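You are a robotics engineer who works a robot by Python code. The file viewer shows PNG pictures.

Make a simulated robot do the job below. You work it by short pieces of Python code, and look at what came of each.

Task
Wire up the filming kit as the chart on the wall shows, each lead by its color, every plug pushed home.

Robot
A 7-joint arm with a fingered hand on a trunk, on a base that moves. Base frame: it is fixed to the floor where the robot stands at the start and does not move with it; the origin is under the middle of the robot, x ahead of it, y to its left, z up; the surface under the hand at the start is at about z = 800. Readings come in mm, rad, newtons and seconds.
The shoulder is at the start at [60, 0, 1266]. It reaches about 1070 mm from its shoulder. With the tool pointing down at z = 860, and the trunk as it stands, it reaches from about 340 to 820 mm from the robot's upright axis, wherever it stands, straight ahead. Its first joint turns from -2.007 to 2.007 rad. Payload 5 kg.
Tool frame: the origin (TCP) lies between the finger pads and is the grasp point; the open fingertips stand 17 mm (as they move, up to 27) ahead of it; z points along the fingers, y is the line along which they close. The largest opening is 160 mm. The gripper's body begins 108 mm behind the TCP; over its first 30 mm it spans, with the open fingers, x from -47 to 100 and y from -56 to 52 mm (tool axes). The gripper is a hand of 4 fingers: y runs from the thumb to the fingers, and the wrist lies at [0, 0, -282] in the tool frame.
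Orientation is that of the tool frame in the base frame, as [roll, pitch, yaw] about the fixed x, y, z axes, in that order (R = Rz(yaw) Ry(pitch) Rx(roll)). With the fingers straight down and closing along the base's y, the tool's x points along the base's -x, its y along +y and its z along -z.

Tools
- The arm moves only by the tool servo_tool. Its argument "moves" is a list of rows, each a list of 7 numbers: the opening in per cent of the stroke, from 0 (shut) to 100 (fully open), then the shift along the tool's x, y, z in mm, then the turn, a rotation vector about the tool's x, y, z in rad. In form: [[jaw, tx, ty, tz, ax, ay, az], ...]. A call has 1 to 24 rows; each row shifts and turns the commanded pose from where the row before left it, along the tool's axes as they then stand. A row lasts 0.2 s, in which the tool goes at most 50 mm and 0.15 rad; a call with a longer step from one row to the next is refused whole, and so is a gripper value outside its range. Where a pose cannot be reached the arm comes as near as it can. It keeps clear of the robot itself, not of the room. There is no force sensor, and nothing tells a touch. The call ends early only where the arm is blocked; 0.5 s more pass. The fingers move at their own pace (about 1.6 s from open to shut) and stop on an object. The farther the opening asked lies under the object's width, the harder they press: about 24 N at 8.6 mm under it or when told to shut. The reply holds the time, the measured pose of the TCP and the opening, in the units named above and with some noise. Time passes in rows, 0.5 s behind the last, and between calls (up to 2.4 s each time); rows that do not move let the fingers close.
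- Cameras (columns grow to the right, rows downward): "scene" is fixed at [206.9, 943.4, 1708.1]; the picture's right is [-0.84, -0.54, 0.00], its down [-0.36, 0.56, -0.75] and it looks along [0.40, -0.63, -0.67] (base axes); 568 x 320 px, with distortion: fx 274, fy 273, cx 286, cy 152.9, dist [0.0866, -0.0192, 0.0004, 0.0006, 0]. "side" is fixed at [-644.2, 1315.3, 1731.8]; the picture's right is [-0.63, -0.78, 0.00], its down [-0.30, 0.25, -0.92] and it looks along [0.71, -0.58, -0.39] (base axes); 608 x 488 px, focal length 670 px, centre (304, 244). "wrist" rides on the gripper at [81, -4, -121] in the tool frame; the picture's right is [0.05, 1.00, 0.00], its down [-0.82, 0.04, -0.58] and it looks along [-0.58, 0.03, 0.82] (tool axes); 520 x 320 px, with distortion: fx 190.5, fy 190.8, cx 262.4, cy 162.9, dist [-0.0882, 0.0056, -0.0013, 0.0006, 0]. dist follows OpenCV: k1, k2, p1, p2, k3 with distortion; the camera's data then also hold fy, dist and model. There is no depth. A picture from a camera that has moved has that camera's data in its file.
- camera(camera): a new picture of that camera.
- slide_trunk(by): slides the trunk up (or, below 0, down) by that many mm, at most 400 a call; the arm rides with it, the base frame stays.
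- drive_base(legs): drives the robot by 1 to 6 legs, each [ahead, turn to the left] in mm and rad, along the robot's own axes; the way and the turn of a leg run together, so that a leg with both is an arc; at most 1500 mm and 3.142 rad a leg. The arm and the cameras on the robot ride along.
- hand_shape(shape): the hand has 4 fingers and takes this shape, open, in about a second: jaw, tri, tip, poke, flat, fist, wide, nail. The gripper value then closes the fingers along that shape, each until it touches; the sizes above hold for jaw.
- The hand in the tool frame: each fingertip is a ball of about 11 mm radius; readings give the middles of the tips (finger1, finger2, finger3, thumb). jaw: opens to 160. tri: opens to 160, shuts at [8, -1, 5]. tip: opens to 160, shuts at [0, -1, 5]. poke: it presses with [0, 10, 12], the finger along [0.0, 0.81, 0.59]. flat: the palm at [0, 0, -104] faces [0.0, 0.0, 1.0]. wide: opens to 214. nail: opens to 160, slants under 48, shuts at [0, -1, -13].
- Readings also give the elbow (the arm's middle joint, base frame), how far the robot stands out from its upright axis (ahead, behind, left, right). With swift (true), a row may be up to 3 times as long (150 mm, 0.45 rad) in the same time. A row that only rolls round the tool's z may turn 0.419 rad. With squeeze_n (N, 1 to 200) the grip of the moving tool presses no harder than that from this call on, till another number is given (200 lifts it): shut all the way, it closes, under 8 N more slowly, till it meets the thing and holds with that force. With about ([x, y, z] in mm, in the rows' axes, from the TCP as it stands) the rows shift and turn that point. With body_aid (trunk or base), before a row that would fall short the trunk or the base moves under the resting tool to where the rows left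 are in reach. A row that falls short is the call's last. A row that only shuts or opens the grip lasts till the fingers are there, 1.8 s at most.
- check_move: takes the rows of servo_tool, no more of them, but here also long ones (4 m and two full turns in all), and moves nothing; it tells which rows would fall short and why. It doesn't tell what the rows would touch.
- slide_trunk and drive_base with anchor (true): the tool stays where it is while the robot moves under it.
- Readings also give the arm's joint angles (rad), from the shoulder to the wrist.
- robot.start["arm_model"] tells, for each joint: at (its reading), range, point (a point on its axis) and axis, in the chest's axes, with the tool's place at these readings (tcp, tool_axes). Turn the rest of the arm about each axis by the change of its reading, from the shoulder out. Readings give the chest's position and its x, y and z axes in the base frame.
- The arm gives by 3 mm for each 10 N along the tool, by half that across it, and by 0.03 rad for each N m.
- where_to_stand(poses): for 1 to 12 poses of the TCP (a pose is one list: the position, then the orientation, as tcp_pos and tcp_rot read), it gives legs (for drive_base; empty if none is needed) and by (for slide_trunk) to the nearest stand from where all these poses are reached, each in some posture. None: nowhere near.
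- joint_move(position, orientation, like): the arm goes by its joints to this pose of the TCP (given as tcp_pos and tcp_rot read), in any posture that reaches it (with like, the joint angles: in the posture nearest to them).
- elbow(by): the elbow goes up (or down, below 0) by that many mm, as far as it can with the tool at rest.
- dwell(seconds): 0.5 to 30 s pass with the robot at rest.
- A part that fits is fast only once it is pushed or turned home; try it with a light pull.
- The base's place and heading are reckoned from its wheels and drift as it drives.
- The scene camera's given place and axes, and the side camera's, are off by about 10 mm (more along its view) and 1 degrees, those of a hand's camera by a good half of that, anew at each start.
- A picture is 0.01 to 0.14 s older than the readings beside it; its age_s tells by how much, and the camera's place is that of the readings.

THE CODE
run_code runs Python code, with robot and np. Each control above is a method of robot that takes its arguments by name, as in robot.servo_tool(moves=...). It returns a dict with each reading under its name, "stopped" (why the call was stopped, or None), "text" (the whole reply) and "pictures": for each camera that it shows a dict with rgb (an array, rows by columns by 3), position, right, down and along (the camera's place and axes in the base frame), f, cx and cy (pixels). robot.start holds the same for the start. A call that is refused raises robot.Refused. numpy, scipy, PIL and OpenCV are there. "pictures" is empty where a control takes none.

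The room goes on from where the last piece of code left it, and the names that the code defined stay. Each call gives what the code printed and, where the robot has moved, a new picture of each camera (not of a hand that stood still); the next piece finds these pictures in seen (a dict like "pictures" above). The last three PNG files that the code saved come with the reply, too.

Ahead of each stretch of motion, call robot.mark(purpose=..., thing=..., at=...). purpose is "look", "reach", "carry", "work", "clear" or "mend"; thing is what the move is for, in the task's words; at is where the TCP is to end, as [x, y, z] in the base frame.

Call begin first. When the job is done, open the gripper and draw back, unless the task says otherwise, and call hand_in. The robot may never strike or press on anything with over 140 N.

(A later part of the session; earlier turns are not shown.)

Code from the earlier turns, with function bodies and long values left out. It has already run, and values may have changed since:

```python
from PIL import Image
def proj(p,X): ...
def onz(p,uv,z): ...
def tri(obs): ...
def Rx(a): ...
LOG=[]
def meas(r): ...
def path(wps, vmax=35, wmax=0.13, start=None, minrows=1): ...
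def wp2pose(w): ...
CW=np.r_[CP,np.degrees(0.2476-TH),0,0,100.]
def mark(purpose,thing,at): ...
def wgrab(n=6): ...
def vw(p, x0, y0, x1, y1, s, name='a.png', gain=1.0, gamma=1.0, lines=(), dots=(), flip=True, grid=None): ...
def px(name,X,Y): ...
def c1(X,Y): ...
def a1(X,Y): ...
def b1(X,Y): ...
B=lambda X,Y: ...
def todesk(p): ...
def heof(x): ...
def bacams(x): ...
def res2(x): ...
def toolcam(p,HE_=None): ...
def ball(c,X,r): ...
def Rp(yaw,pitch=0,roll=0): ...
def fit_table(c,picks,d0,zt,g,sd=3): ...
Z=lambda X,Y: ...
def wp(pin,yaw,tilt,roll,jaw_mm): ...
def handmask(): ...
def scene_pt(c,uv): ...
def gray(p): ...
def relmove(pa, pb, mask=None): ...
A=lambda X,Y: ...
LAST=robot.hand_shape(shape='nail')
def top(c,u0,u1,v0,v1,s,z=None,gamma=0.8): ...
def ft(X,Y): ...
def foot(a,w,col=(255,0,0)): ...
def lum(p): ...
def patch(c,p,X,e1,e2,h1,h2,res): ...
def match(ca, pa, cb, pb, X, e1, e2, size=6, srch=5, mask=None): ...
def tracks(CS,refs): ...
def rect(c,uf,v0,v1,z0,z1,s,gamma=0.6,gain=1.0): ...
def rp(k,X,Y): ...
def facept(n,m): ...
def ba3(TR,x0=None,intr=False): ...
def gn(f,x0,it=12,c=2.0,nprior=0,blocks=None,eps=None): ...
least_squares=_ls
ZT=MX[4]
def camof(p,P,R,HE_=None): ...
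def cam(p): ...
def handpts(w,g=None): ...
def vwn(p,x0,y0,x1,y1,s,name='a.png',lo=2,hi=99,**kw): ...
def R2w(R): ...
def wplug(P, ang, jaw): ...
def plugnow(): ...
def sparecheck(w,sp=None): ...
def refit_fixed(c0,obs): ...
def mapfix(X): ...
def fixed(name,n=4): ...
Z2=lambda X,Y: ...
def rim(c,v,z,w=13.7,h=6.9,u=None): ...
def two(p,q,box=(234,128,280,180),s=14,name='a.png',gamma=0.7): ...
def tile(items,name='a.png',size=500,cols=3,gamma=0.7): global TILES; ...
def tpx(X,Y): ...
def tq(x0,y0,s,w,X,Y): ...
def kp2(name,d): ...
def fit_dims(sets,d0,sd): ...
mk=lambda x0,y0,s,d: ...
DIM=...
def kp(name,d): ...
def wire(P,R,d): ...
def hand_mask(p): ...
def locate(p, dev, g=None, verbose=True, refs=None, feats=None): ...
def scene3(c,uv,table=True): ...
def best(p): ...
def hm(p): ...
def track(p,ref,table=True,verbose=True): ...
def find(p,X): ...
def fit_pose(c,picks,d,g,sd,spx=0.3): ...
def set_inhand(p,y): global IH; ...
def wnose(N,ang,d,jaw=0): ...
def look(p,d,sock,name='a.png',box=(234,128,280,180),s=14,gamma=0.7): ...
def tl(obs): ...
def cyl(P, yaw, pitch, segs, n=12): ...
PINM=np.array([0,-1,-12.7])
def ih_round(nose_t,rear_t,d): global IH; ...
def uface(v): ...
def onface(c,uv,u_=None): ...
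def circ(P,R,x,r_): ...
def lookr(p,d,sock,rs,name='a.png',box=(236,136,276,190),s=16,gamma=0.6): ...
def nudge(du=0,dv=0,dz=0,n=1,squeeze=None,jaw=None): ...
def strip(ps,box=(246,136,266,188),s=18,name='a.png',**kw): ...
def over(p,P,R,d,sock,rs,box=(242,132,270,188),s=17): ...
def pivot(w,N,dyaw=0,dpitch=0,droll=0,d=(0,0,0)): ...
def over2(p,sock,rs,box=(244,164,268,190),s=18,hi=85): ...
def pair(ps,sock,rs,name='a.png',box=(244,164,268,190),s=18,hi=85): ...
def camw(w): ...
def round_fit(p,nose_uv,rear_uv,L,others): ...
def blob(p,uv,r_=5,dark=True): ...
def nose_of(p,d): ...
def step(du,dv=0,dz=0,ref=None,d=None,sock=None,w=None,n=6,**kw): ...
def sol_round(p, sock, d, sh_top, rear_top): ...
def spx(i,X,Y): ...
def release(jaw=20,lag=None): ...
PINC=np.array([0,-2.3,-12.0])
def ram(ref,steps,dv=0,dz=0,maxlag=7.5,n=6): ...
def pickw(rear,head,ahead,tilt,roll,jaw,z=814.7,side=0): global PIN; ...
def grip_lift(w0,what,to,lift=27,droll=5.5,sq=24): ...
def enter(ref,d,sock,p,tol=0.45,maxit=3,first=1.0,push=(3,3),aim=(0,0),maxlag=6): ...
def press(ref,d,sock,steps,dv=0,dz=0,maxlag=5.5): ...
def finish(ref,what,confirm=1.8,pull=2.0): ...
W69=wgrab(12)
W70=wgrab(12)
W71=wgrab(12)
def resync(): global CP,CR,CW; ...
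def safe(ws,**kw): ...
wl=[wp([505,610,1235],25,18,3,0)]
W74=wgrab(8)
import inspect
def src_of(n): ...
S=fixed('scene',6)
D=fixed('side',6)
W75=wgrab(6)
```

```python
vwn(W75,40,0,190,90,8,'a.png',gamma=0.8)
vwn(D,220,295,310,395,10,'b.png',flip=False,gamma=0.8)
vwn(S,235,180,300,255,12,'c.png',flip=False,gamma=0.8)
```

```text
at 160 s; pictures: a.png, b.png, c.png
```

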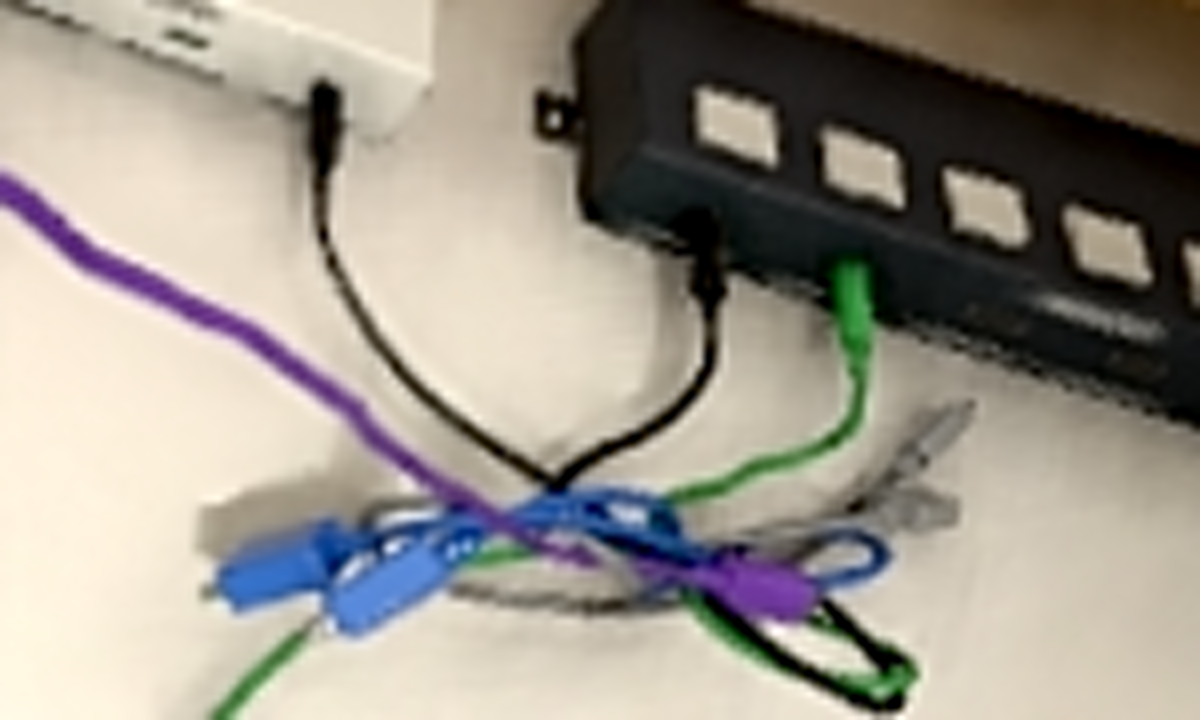

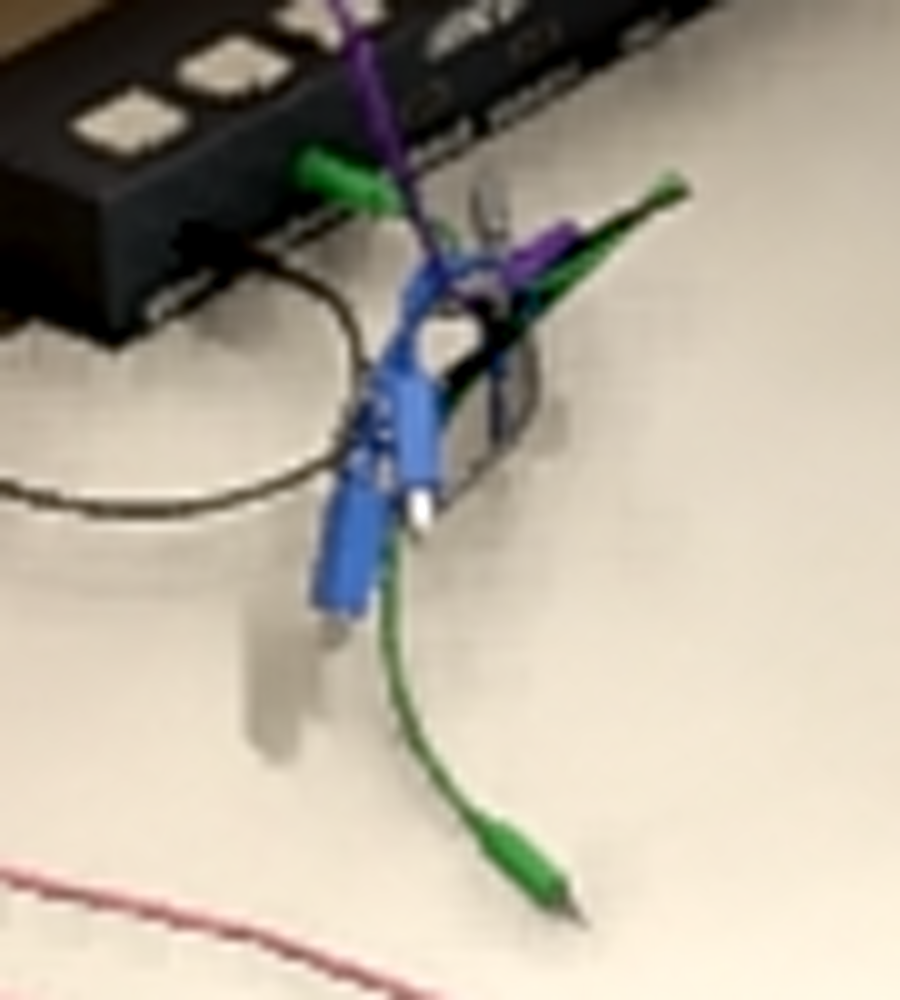

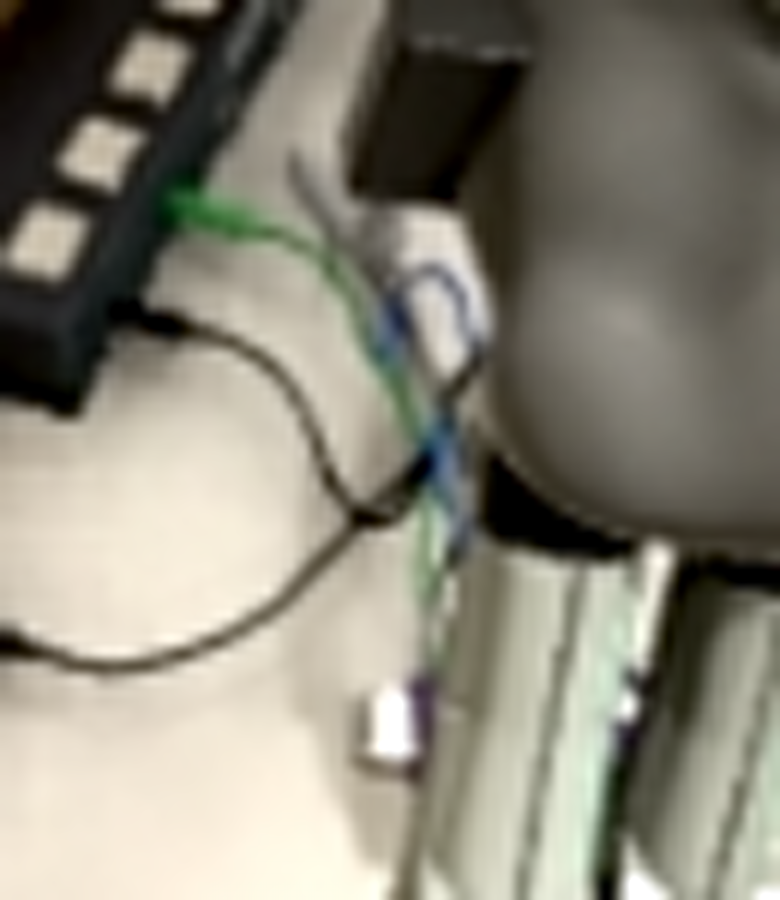

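```python
print([ (l[0][:3].round(1),(l[1]-l[0][:3]).round(1)) for l in LOG[-5:]])
resync()
w1=CW+[-5,35,45,0,0,0,0]
mark('carry','purple lead out of the knot',w1)
safe(path([w1],vmax=22))
W76=wgrab(4); D=fixed('side',4); S=fixed('scene',4)
vwn(W76,40,0,260,140,5,'a.png',gamma=0.8)
vwn(D,200,255,330,405,7,'b.png',flip=False,gamma=0.8)
```

```text
[(array([511.6,  40.6, 829.2]), array([-0.3,  0.9, -0.3])), (array([ 482.4,  382. , 1038.2]), array([ 0.3,  0.3, -1.1])), (array([ 449.6,  517.1, 1020.1]), array([ 14.2, -62.8,  12. ])), (array([ 497.1,  584.2, 1098.7]), array([ 3. , -0.3, -0. ])), (array([ 507.1,  614.2, 1223.7]), array([-3.2,  1.1,  1. ]))]
resync [ 503.9  615.3 1224.7   25.1   18.     3.1    0. ]
t 160.9 cmd [ 498.9  650.3 1269.7   25.1   18.     3.1    0. ] err [ 0.2 -0.1  0.9] [ 0.   -0.   -0.11] w 5.4 q [-0.43  0.19  0.58  1.77 -0.57  1.09 -1.16] tips [0.1, 13.8, -11.0] [0.1, -17.8, -12.1]
at 162 s; pictures: scene, wrist, side, a.png, b.png
```

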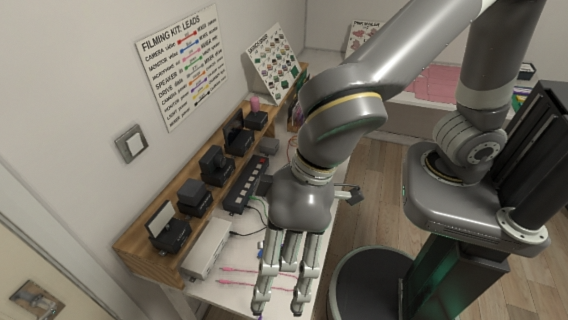

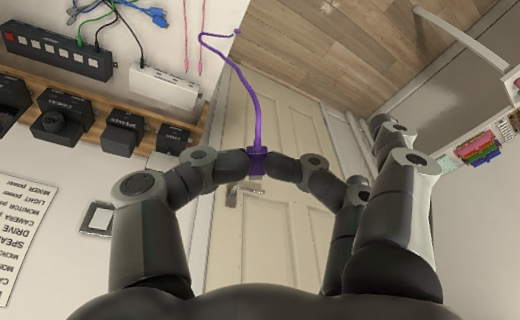

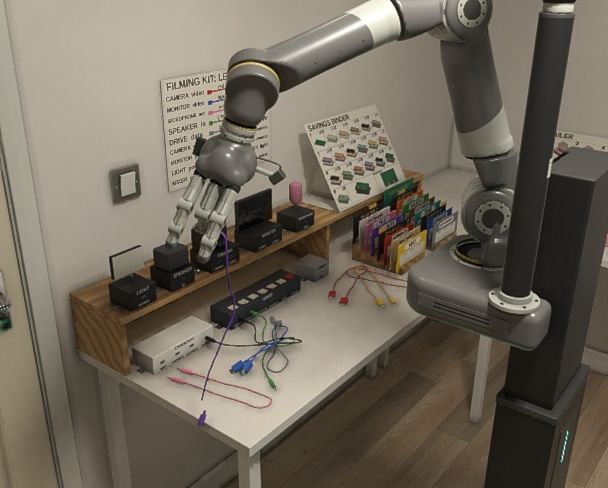

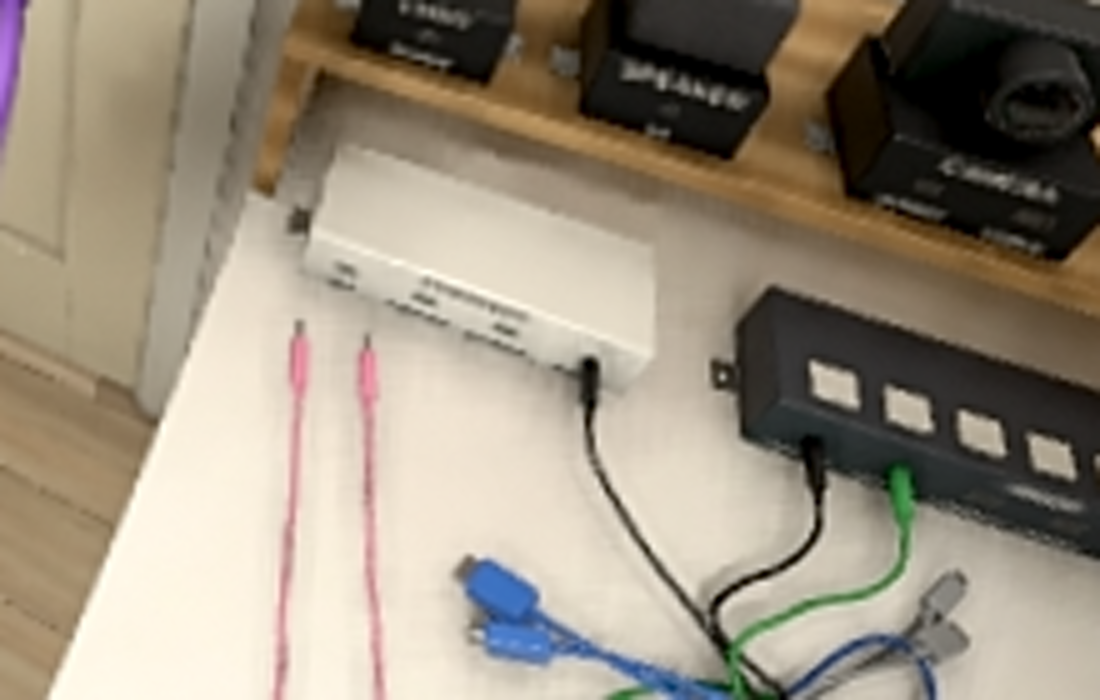

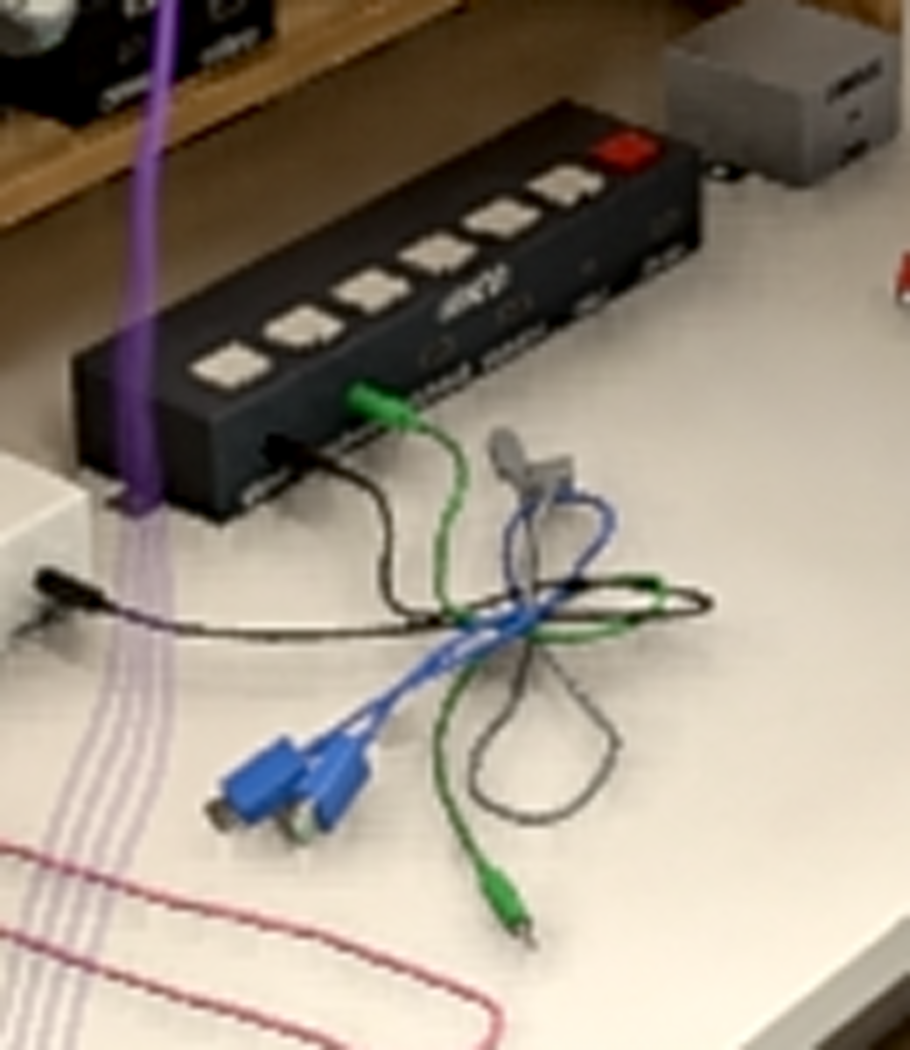

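```python
W76=wgrab(4); D=fixed('side',4); S=fixed('scene',4)
vw(W76,0,0,520,320,2.2,'a.png',gamma=0.8)
vw(D,120,220,340,460,4.5,'b.png',flip=False,gamma=0.8)
vw(S,170,160,350,320,6,'c.png',flip=False,gamma=0.8)
```

```text
at 163 s; pictures: a.png, b.png, c.png
```

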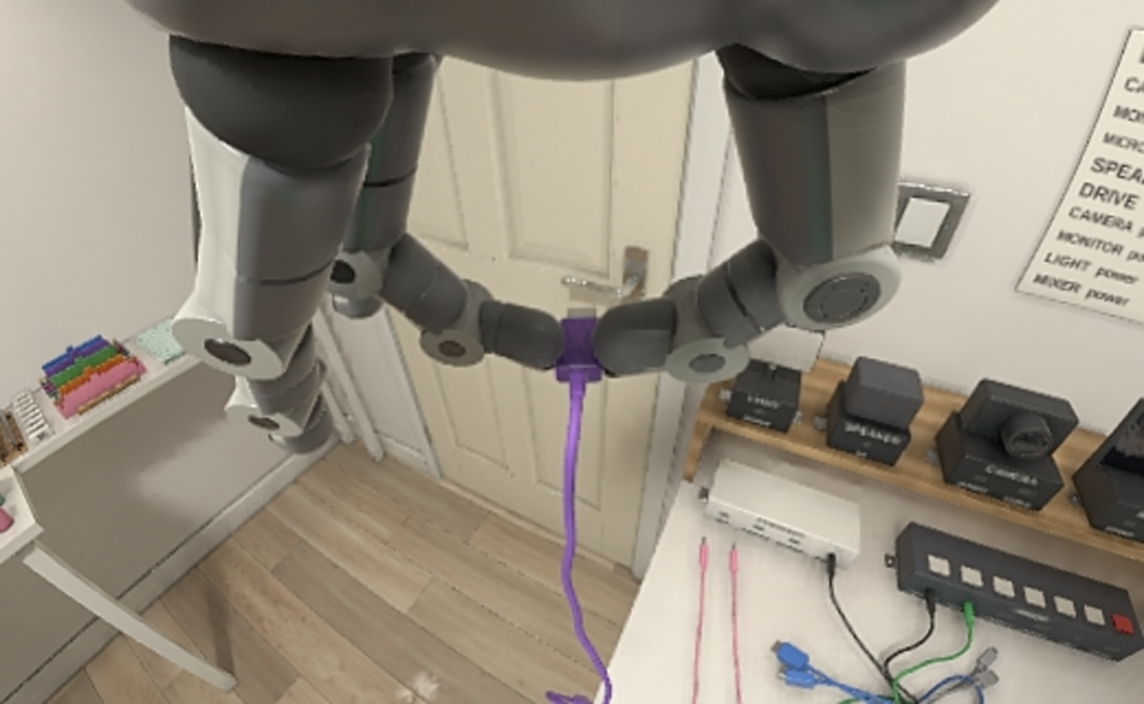

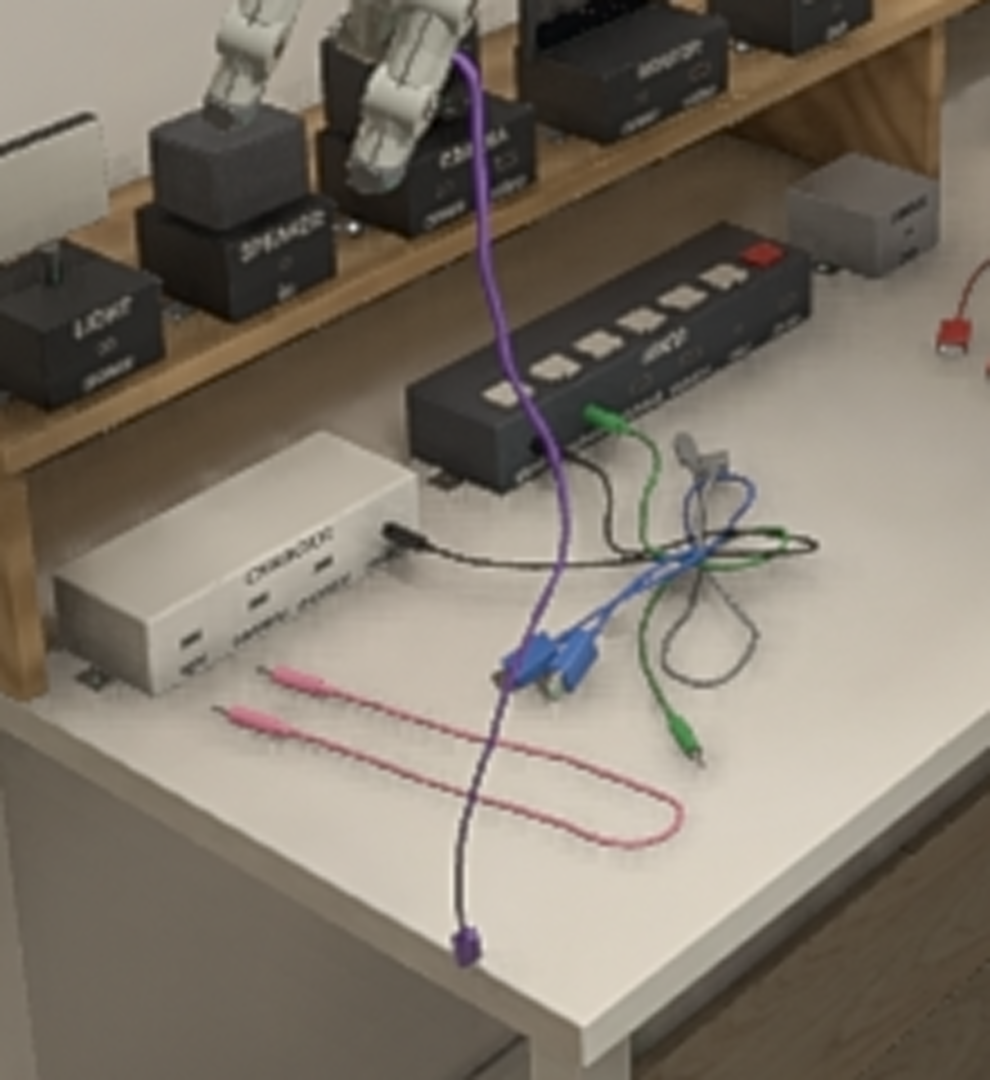

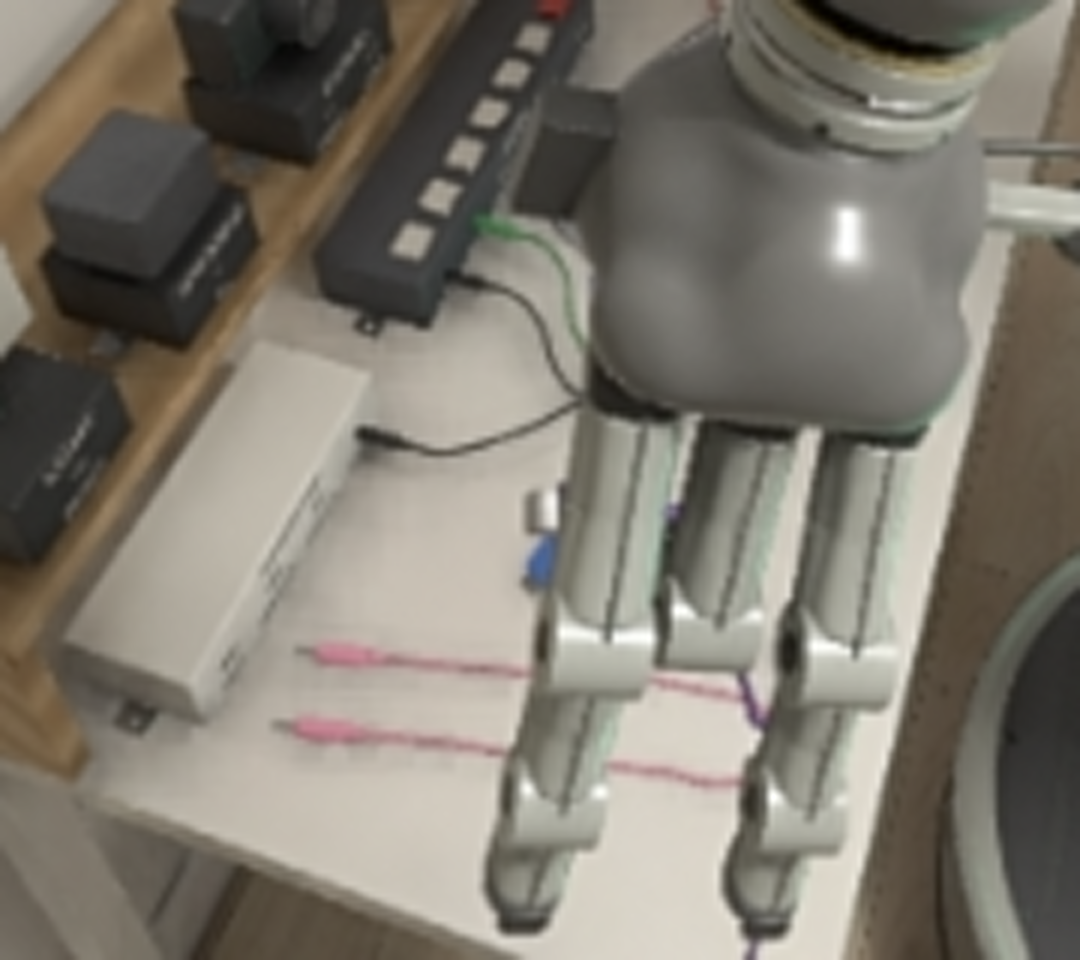

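```python
c76=best(W76)
print('C plug',tri([(D,px('b',467,948)),(c76,px('a',560,698))]))
a=top(D,420,800,100,640,2); b=top(c76,420,800,100,640,2)
Image.fromarray(np.asarray(a)).save('a.png'); Image.fromarray(np.asarray(b)).save('b.png')
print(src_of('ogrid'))
```

```text
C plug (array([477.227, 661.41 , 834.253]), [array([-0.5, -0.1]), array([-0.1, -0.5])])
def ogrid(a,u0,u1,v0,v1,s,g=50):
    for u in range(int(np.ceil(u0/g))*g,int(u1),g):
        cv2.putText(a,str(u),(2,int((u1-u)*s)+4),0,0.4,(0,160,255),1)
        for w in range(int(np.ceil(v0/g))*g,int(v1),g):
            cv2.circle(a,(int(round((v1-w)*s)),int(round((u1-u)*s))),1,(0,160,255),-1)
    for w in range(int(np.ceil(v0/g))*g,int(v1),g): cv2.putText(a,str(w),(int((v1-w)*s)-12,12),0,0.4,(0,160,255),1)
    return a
at 163 s; pictures: a.png, b.png
```

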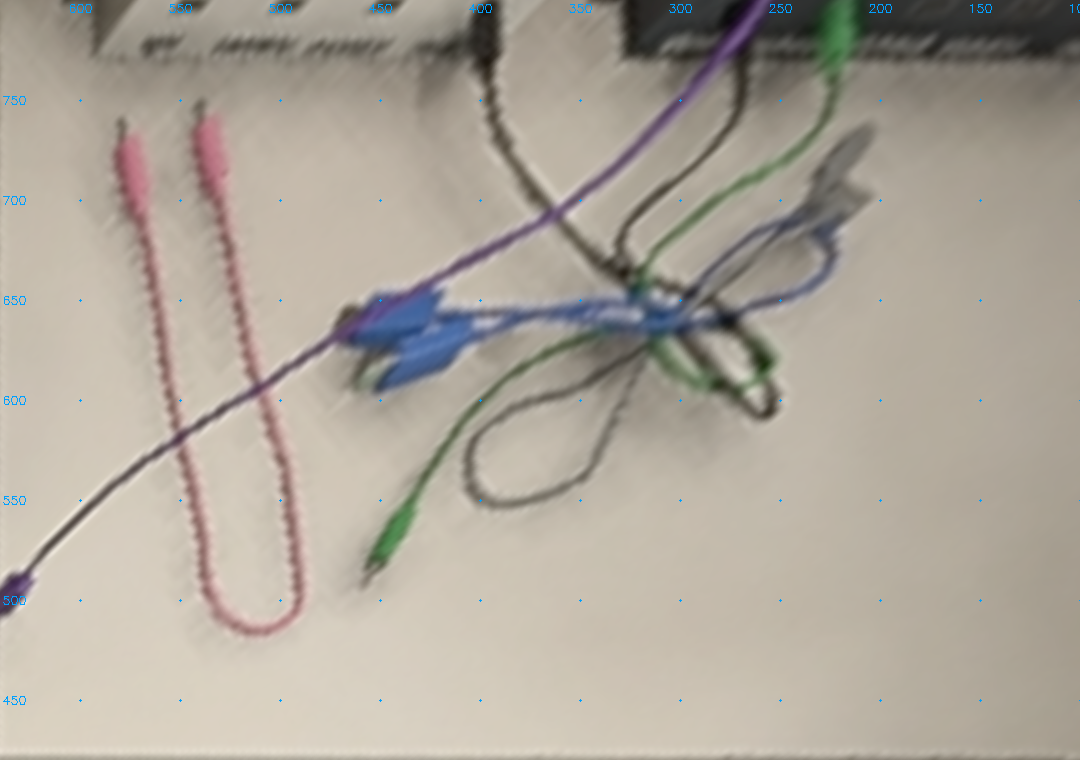

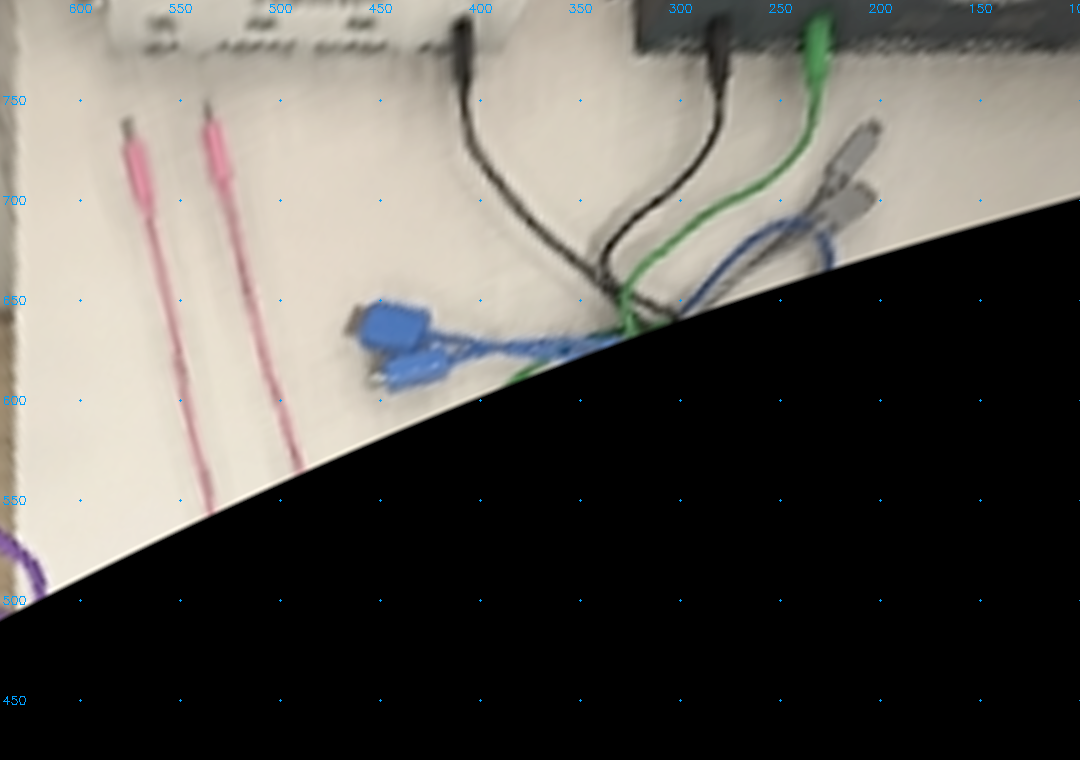

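```python
print(LAST['fingertips'], LAST['gripper_width'])
print([ (l[3],l[4]) for l in LOG[-8:]])
W76=wgrab(10)
vwn(W76,236,132,280,188,18,'a.png',gamma=0.8)
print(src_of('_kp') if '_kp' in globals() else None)
```

```text
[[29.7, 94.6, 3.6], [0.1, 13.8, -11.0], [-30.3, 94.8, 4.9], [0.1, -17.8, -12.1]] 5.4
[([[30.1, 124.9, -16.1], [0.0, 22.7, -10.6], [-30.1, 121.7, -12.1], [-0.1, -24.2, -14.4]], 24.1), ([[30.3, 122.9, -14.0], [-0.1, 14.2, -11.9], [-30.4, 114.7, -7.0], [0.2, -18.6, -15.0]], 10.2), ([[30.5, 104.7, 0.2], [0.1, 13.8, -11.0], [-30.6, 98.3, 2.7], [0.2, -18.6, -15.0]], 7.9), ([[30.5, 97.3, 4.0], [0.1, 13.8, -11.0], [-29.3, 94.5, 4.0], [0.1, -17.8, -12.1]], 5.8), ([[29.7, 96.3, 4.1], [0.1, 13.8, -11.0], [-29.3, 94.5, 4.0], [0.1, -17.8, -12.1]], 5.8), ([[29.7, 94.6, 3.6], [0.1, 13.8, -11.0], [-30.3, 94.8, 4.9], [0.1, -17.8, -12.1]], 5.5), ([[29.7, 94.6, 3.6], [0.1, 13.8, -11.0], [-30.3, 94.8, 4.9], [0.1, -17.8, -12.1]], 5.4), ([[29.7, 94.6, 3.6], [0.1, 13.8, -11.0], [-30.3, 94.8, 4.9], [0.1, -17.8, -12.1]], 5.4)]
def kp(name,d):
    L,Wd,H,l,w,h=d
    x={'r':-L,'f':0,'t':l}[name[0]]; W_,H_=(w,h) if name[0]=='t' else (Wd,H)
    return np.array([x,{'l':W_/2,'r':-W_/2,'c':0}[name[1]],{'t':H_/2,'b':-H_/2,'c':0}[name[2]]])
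at 163 s; pictures: a.png
```

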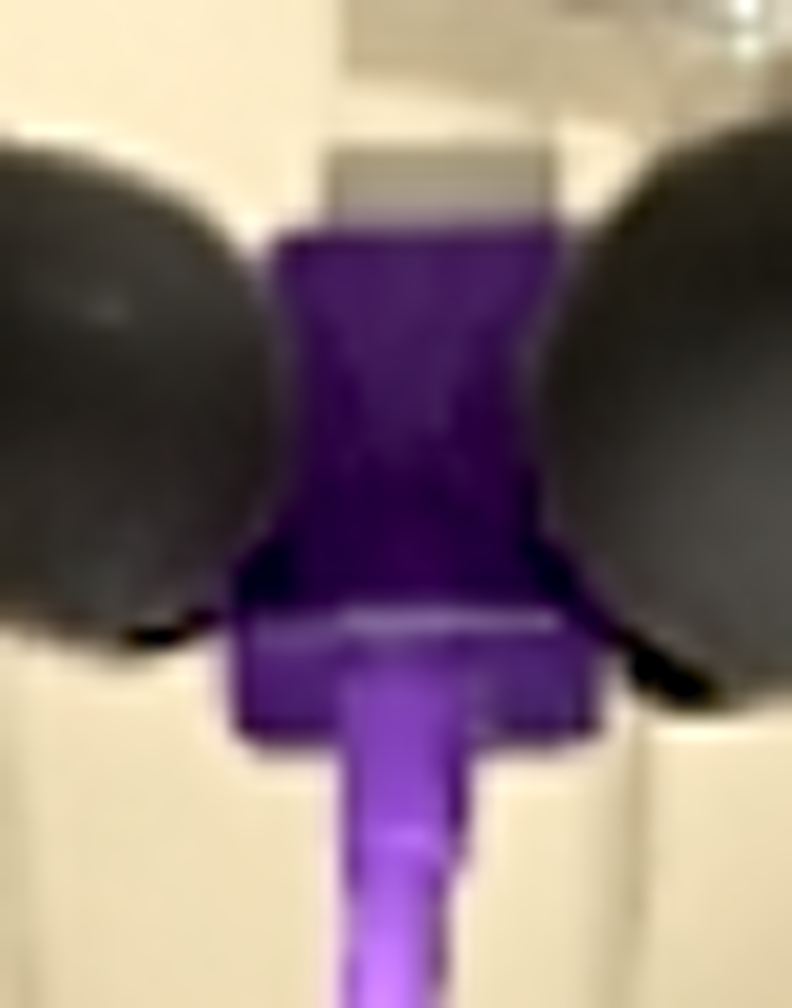

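```python
c76=best(W76); dA=DIM['A']
pk={'nlt':px('a',338,143),'nrt':px('a',548,143),'flt':px('a',272,233),'frt':px('a',566,231),'rlt':px('a',232,622),'rrt':px('a',601,618),'rlb':px('a',234,747),'rrb':px('a',603,744)}
TP,TR=W76['TP'],W76['TR']
g=np.r_[TP+TR@[-19.5,-2,-4],25,14,0]
y,sd,cost=fit_pose(c76,pk,dA,g,[4,2,2,6,10,6]); print(y.round(2),sd.round(2),cost)
set_inhand(W76,y); print(IH[0].round(2)); print(wplug([770,467,825.3],[0,0,0],0))
P_,R_=y[:3],Rp(*y[3:])
vwn(W76,236,132,280,188,18,'a.png',gamma=0.8,lines=[(proj(c76,l),(0,255,0)) for l in wire(P_,R_,dA)]);
```

```text
[ 512.91  653.26 1275.84   24.82    5.31   -1.39] [1.58 0.8  1.17 0.36 0.89 0.88 0.31] (21.6, np.float64(-0.8))
[-14.94  -2.83  -1.31]
[755.715 470.201 820.991  -0.073  12.647   4.538   0.   ]
at 163 s; pictures: a.png
```

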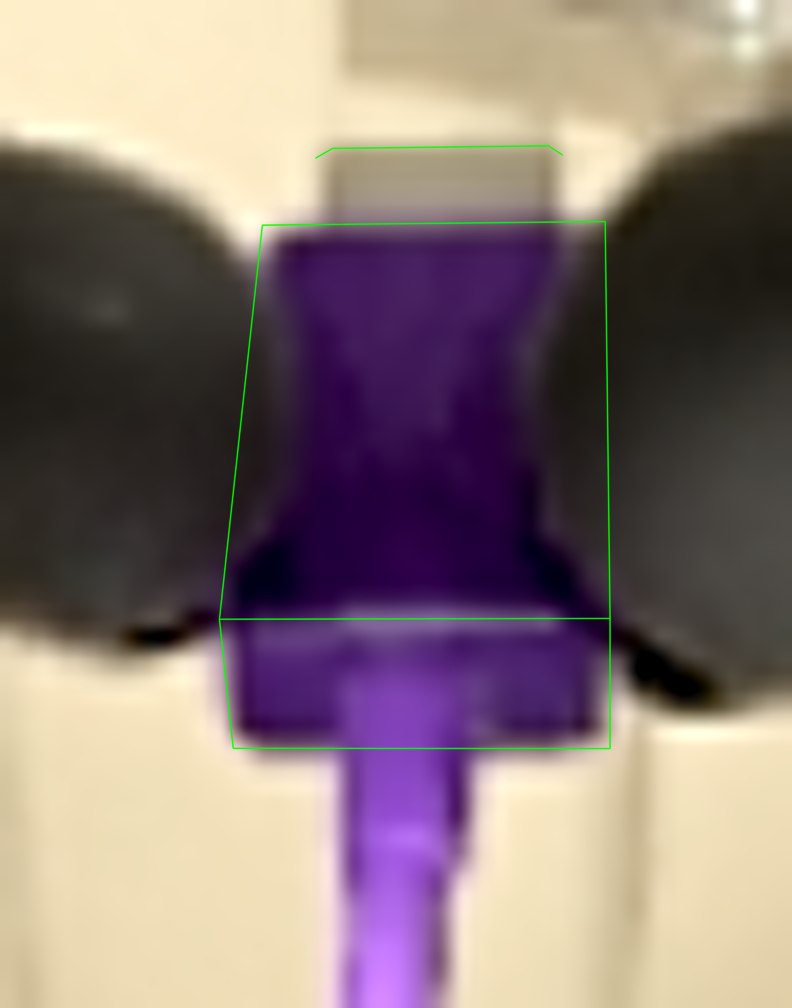

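```python
for W_ in (W69,W70,W71,W74,W76): print(W_['CW'].round(1),W_['tips'][[1,3]].round(1).tolist())
strip([W70,W71,W74,W76],box=(240,136,276,184),s=10,hi=98)
a=vwn(W69,220,110,300,210,8,'b.png',gamma=0.8)
```

```text
[ 515.2   51.   832.7 -103.    12.     4.    16.2] [[0.0, 22.7, -10.6], [-0.1, -24.2, -14.4]]
[ 511.6   40.6  829.2 -114.9   12.     9.     0. ] [[0.1, 13.8, -11.0], [0.2, -18.6, -15.0]]
[ 482.4  382.  1038.2  -30.     5.     3.     0. ] [[0.1, 13.8, -11.0], [0.1, -17.8, -12.1]]
[ 507.1  614.2 1223.7   25.    18.     3.     0. ] [[0.1, 13.8, -11.0], [0.1, -17.8, -12.1]]
[ 498.9  650.3 1269.7   25.1   18.     3.1    0. ] [[0.1, 13.8, -11.0], [0.1, -17.8, -12.1]]
at 163 s; pictures: a.png, b.png
```

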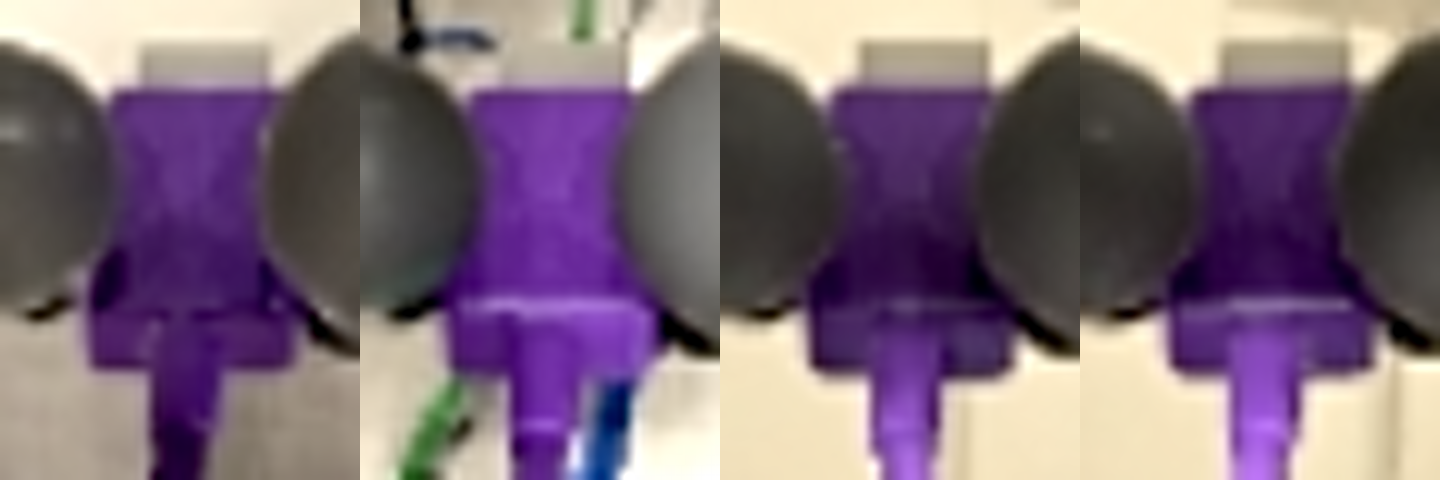

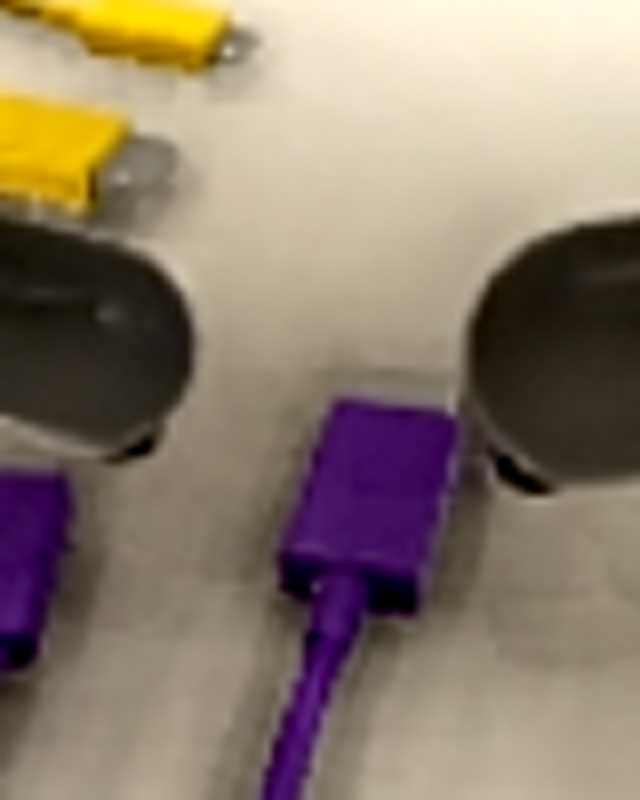

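```python
c69=best(W69)
vwn(W69,236,124,272,168,20,'a.png',gamma=0.7)
Q={k:px('b',*v) for k,v in dict(flt=(333,399),frt=(458,411),rlt=(281,553),rrt=(419,573),rlb=(283,592),rrb=(416,613)).items()}
for k,uv in Q.items(): print(k,uv.round(1),onz(c69,uv,ZT+(7.7 if k[2]=='t' else 0)).round(2))
```

```text
flt [257.8 159.6] [509.03  23.55 810.12]
frt [242.2 158.1] [494.32  29.08 810.12]
rlt [264.3 140.3] [519.48  47.28 810.12]
rrt [247.1 137.8] [504.86  53.43 810.12]
rlb [264.1 135.4] [519.57  46.58 802.42]
rrb [247.4 132.8] [505.05  52.86 802.42]
at 163 s; pictures: a.png
```

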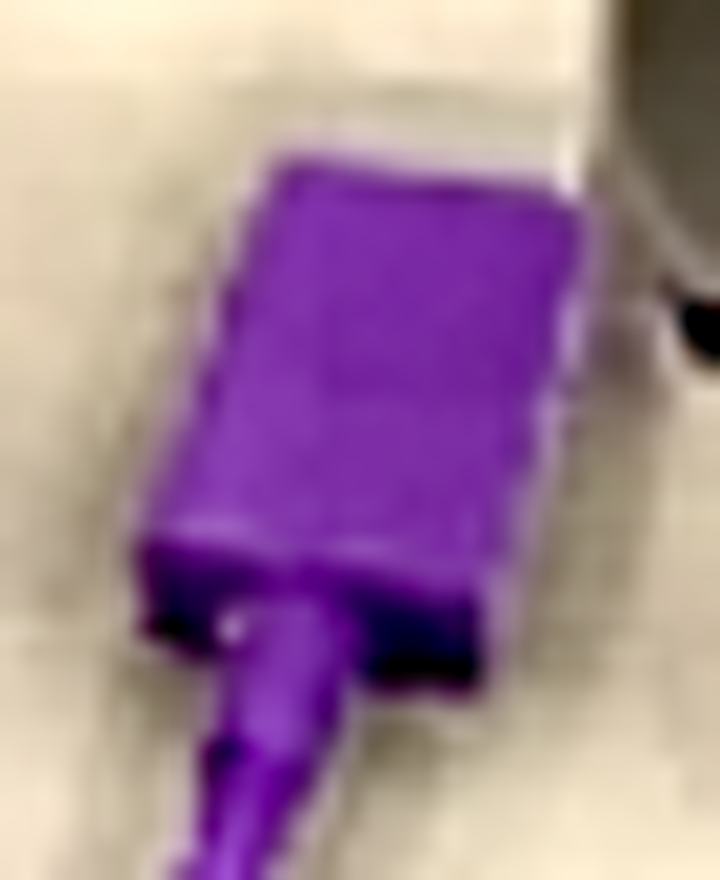

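```python
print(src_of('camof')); print({k:(v if np.size(v)<10 else '..') for k,v in c76.items() if k in('position','right','down','along','f','fy','cx','cy','dist')})
print('cam in tool',TR.T@(c76['position']-TP), TR.T@c76['along'])
for k,uv in pk.items(): print(k,uv.round(2),(proj(c76,P_+R_@kp(k,dA))-uv).round(2),((P_+R_@kp(k,dA)-c76['position'])@c76['along']).round(1))
print(((np.array([512,50.3,810])-c69['position'])@c69['along']))
```

```text
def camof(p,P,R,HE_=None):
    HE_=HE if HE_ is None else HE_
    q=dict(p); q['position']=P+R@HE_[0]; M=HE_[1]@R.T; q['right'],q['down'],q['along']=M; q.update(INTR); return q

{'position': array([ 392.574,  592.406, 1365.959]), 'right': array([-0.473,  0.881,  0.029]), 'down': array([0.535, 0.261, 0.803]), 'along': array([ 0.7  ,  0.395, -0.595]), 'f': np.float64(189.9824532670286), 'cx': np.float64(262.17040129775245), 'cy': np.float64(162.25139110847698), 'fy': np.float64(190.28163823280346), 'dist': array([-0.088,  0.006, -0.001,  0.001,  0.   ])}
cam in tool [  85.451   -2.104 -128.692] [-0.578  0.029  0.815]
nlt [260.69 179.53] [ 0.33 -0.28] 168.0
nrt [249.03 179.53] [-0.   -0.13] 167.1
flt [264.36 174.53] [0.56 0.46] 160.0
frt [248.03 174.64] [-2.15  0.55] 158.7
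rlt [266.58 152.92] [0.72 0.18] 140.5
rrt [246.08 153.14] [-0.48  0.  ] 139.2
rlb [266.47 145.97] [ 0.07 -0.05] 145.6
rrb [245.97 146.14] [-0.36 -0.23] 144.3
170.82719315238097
at 163 s; pictures: none, as the robot has not moved
```

```python
print([ (l[0].round(1).tolist(),(l[1]-l[0][:3]).round(1).tolist()) for l in LOG[-8:-5]])
wpk=LOG[-7][0]; Pk_,Rk_,_=wp2pose(wpk)
Pp=np.array([501.7,26.3,ZT+3.85]); Rpp=Rp(-113.6)
IH0=(Rk_.T@(Pp-Pk_),Rk_.T@Rpp); print('at pick',IH0[0].round(2))
P0_,R0_=TP+TR@IH0[0],TR@IH0[1]
pk.pop('frt',None)
for k,uv in pk.items(): print(k,(proj(c76,P0_+R0_@kp(k,dA))-uv).round(2))
for dz in (-2,0,2,4,6):
    g=np.r_[TP+TR@[-17,-2,-1.3+dz],25,6,0]
    def f(y):
        R=Rp(*y[3:6]); dd=dA.copy(); dd[1]+=y[6]; dd[4]+=y[6]
        t=TR.T@(y[:3]-TP)
        return np.r_[(t[2]-(-1.3+dz))/0.05,y[6]/2,np.concatenate([(proj(c76,y[:3]+R@kp(k,dd))-uv)/0.3 for k,uv in pk.items()])]
    o=least_squares(f,np.r_[g,0]); set_inhand(W76,o.x[:6]); print(dz,IH[0].round(2),wplug([0,0,0],[0,0,0],0)[3:6].round(1),round(o.cost,1),o.x[6].round(2))
```

```text
[([511.6, 40.6, 802.2, -114.9, 12.0, 3.5, 15.6], [1.1, -1.0, 1.3]), ([511.6, 40.6, 802.2, -114.9, 12.0, 3.5, 0.0], [1.0, 0.4, 0.7]), ([511.6, 40.6, 829.2, -114.9, 12.0, 9.0, 0.0], [-0.3, 0.9, -0.3])]
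at pick [-17.64  -2.76  -0.57]
nlt [0.44 1.57]
nrt [0.25 1.7 ]
flt [0.37 2.35]
rlt [-0.27  2.34]
rrt [-1.15  2.21]
rlb [-0.71  2.22]
rrb [-0.83  2.11]
-2 [-13.44  -2.94  -3.3 ] [ 0.2 13.3  5.1] 5.5 -0.8
0 [-15.02  -2.95  -1.3 ] [ 0.2 12.4  5.1] 3.7 -0.54
2 [-16.59  -2.97   0.7 ] [ 0.2 11.6  5. ] 2.9 -0.28
4 [-18.16  -2.98   2.7 ] [ 0.1 10.7  4.9] 3.0 -0.02
6 [-19.72  -2.99   4.7 ] [0.1 9.8 4.9] 4.0 0.23
at 163 s; pictures: none, as the robot has not moved
```

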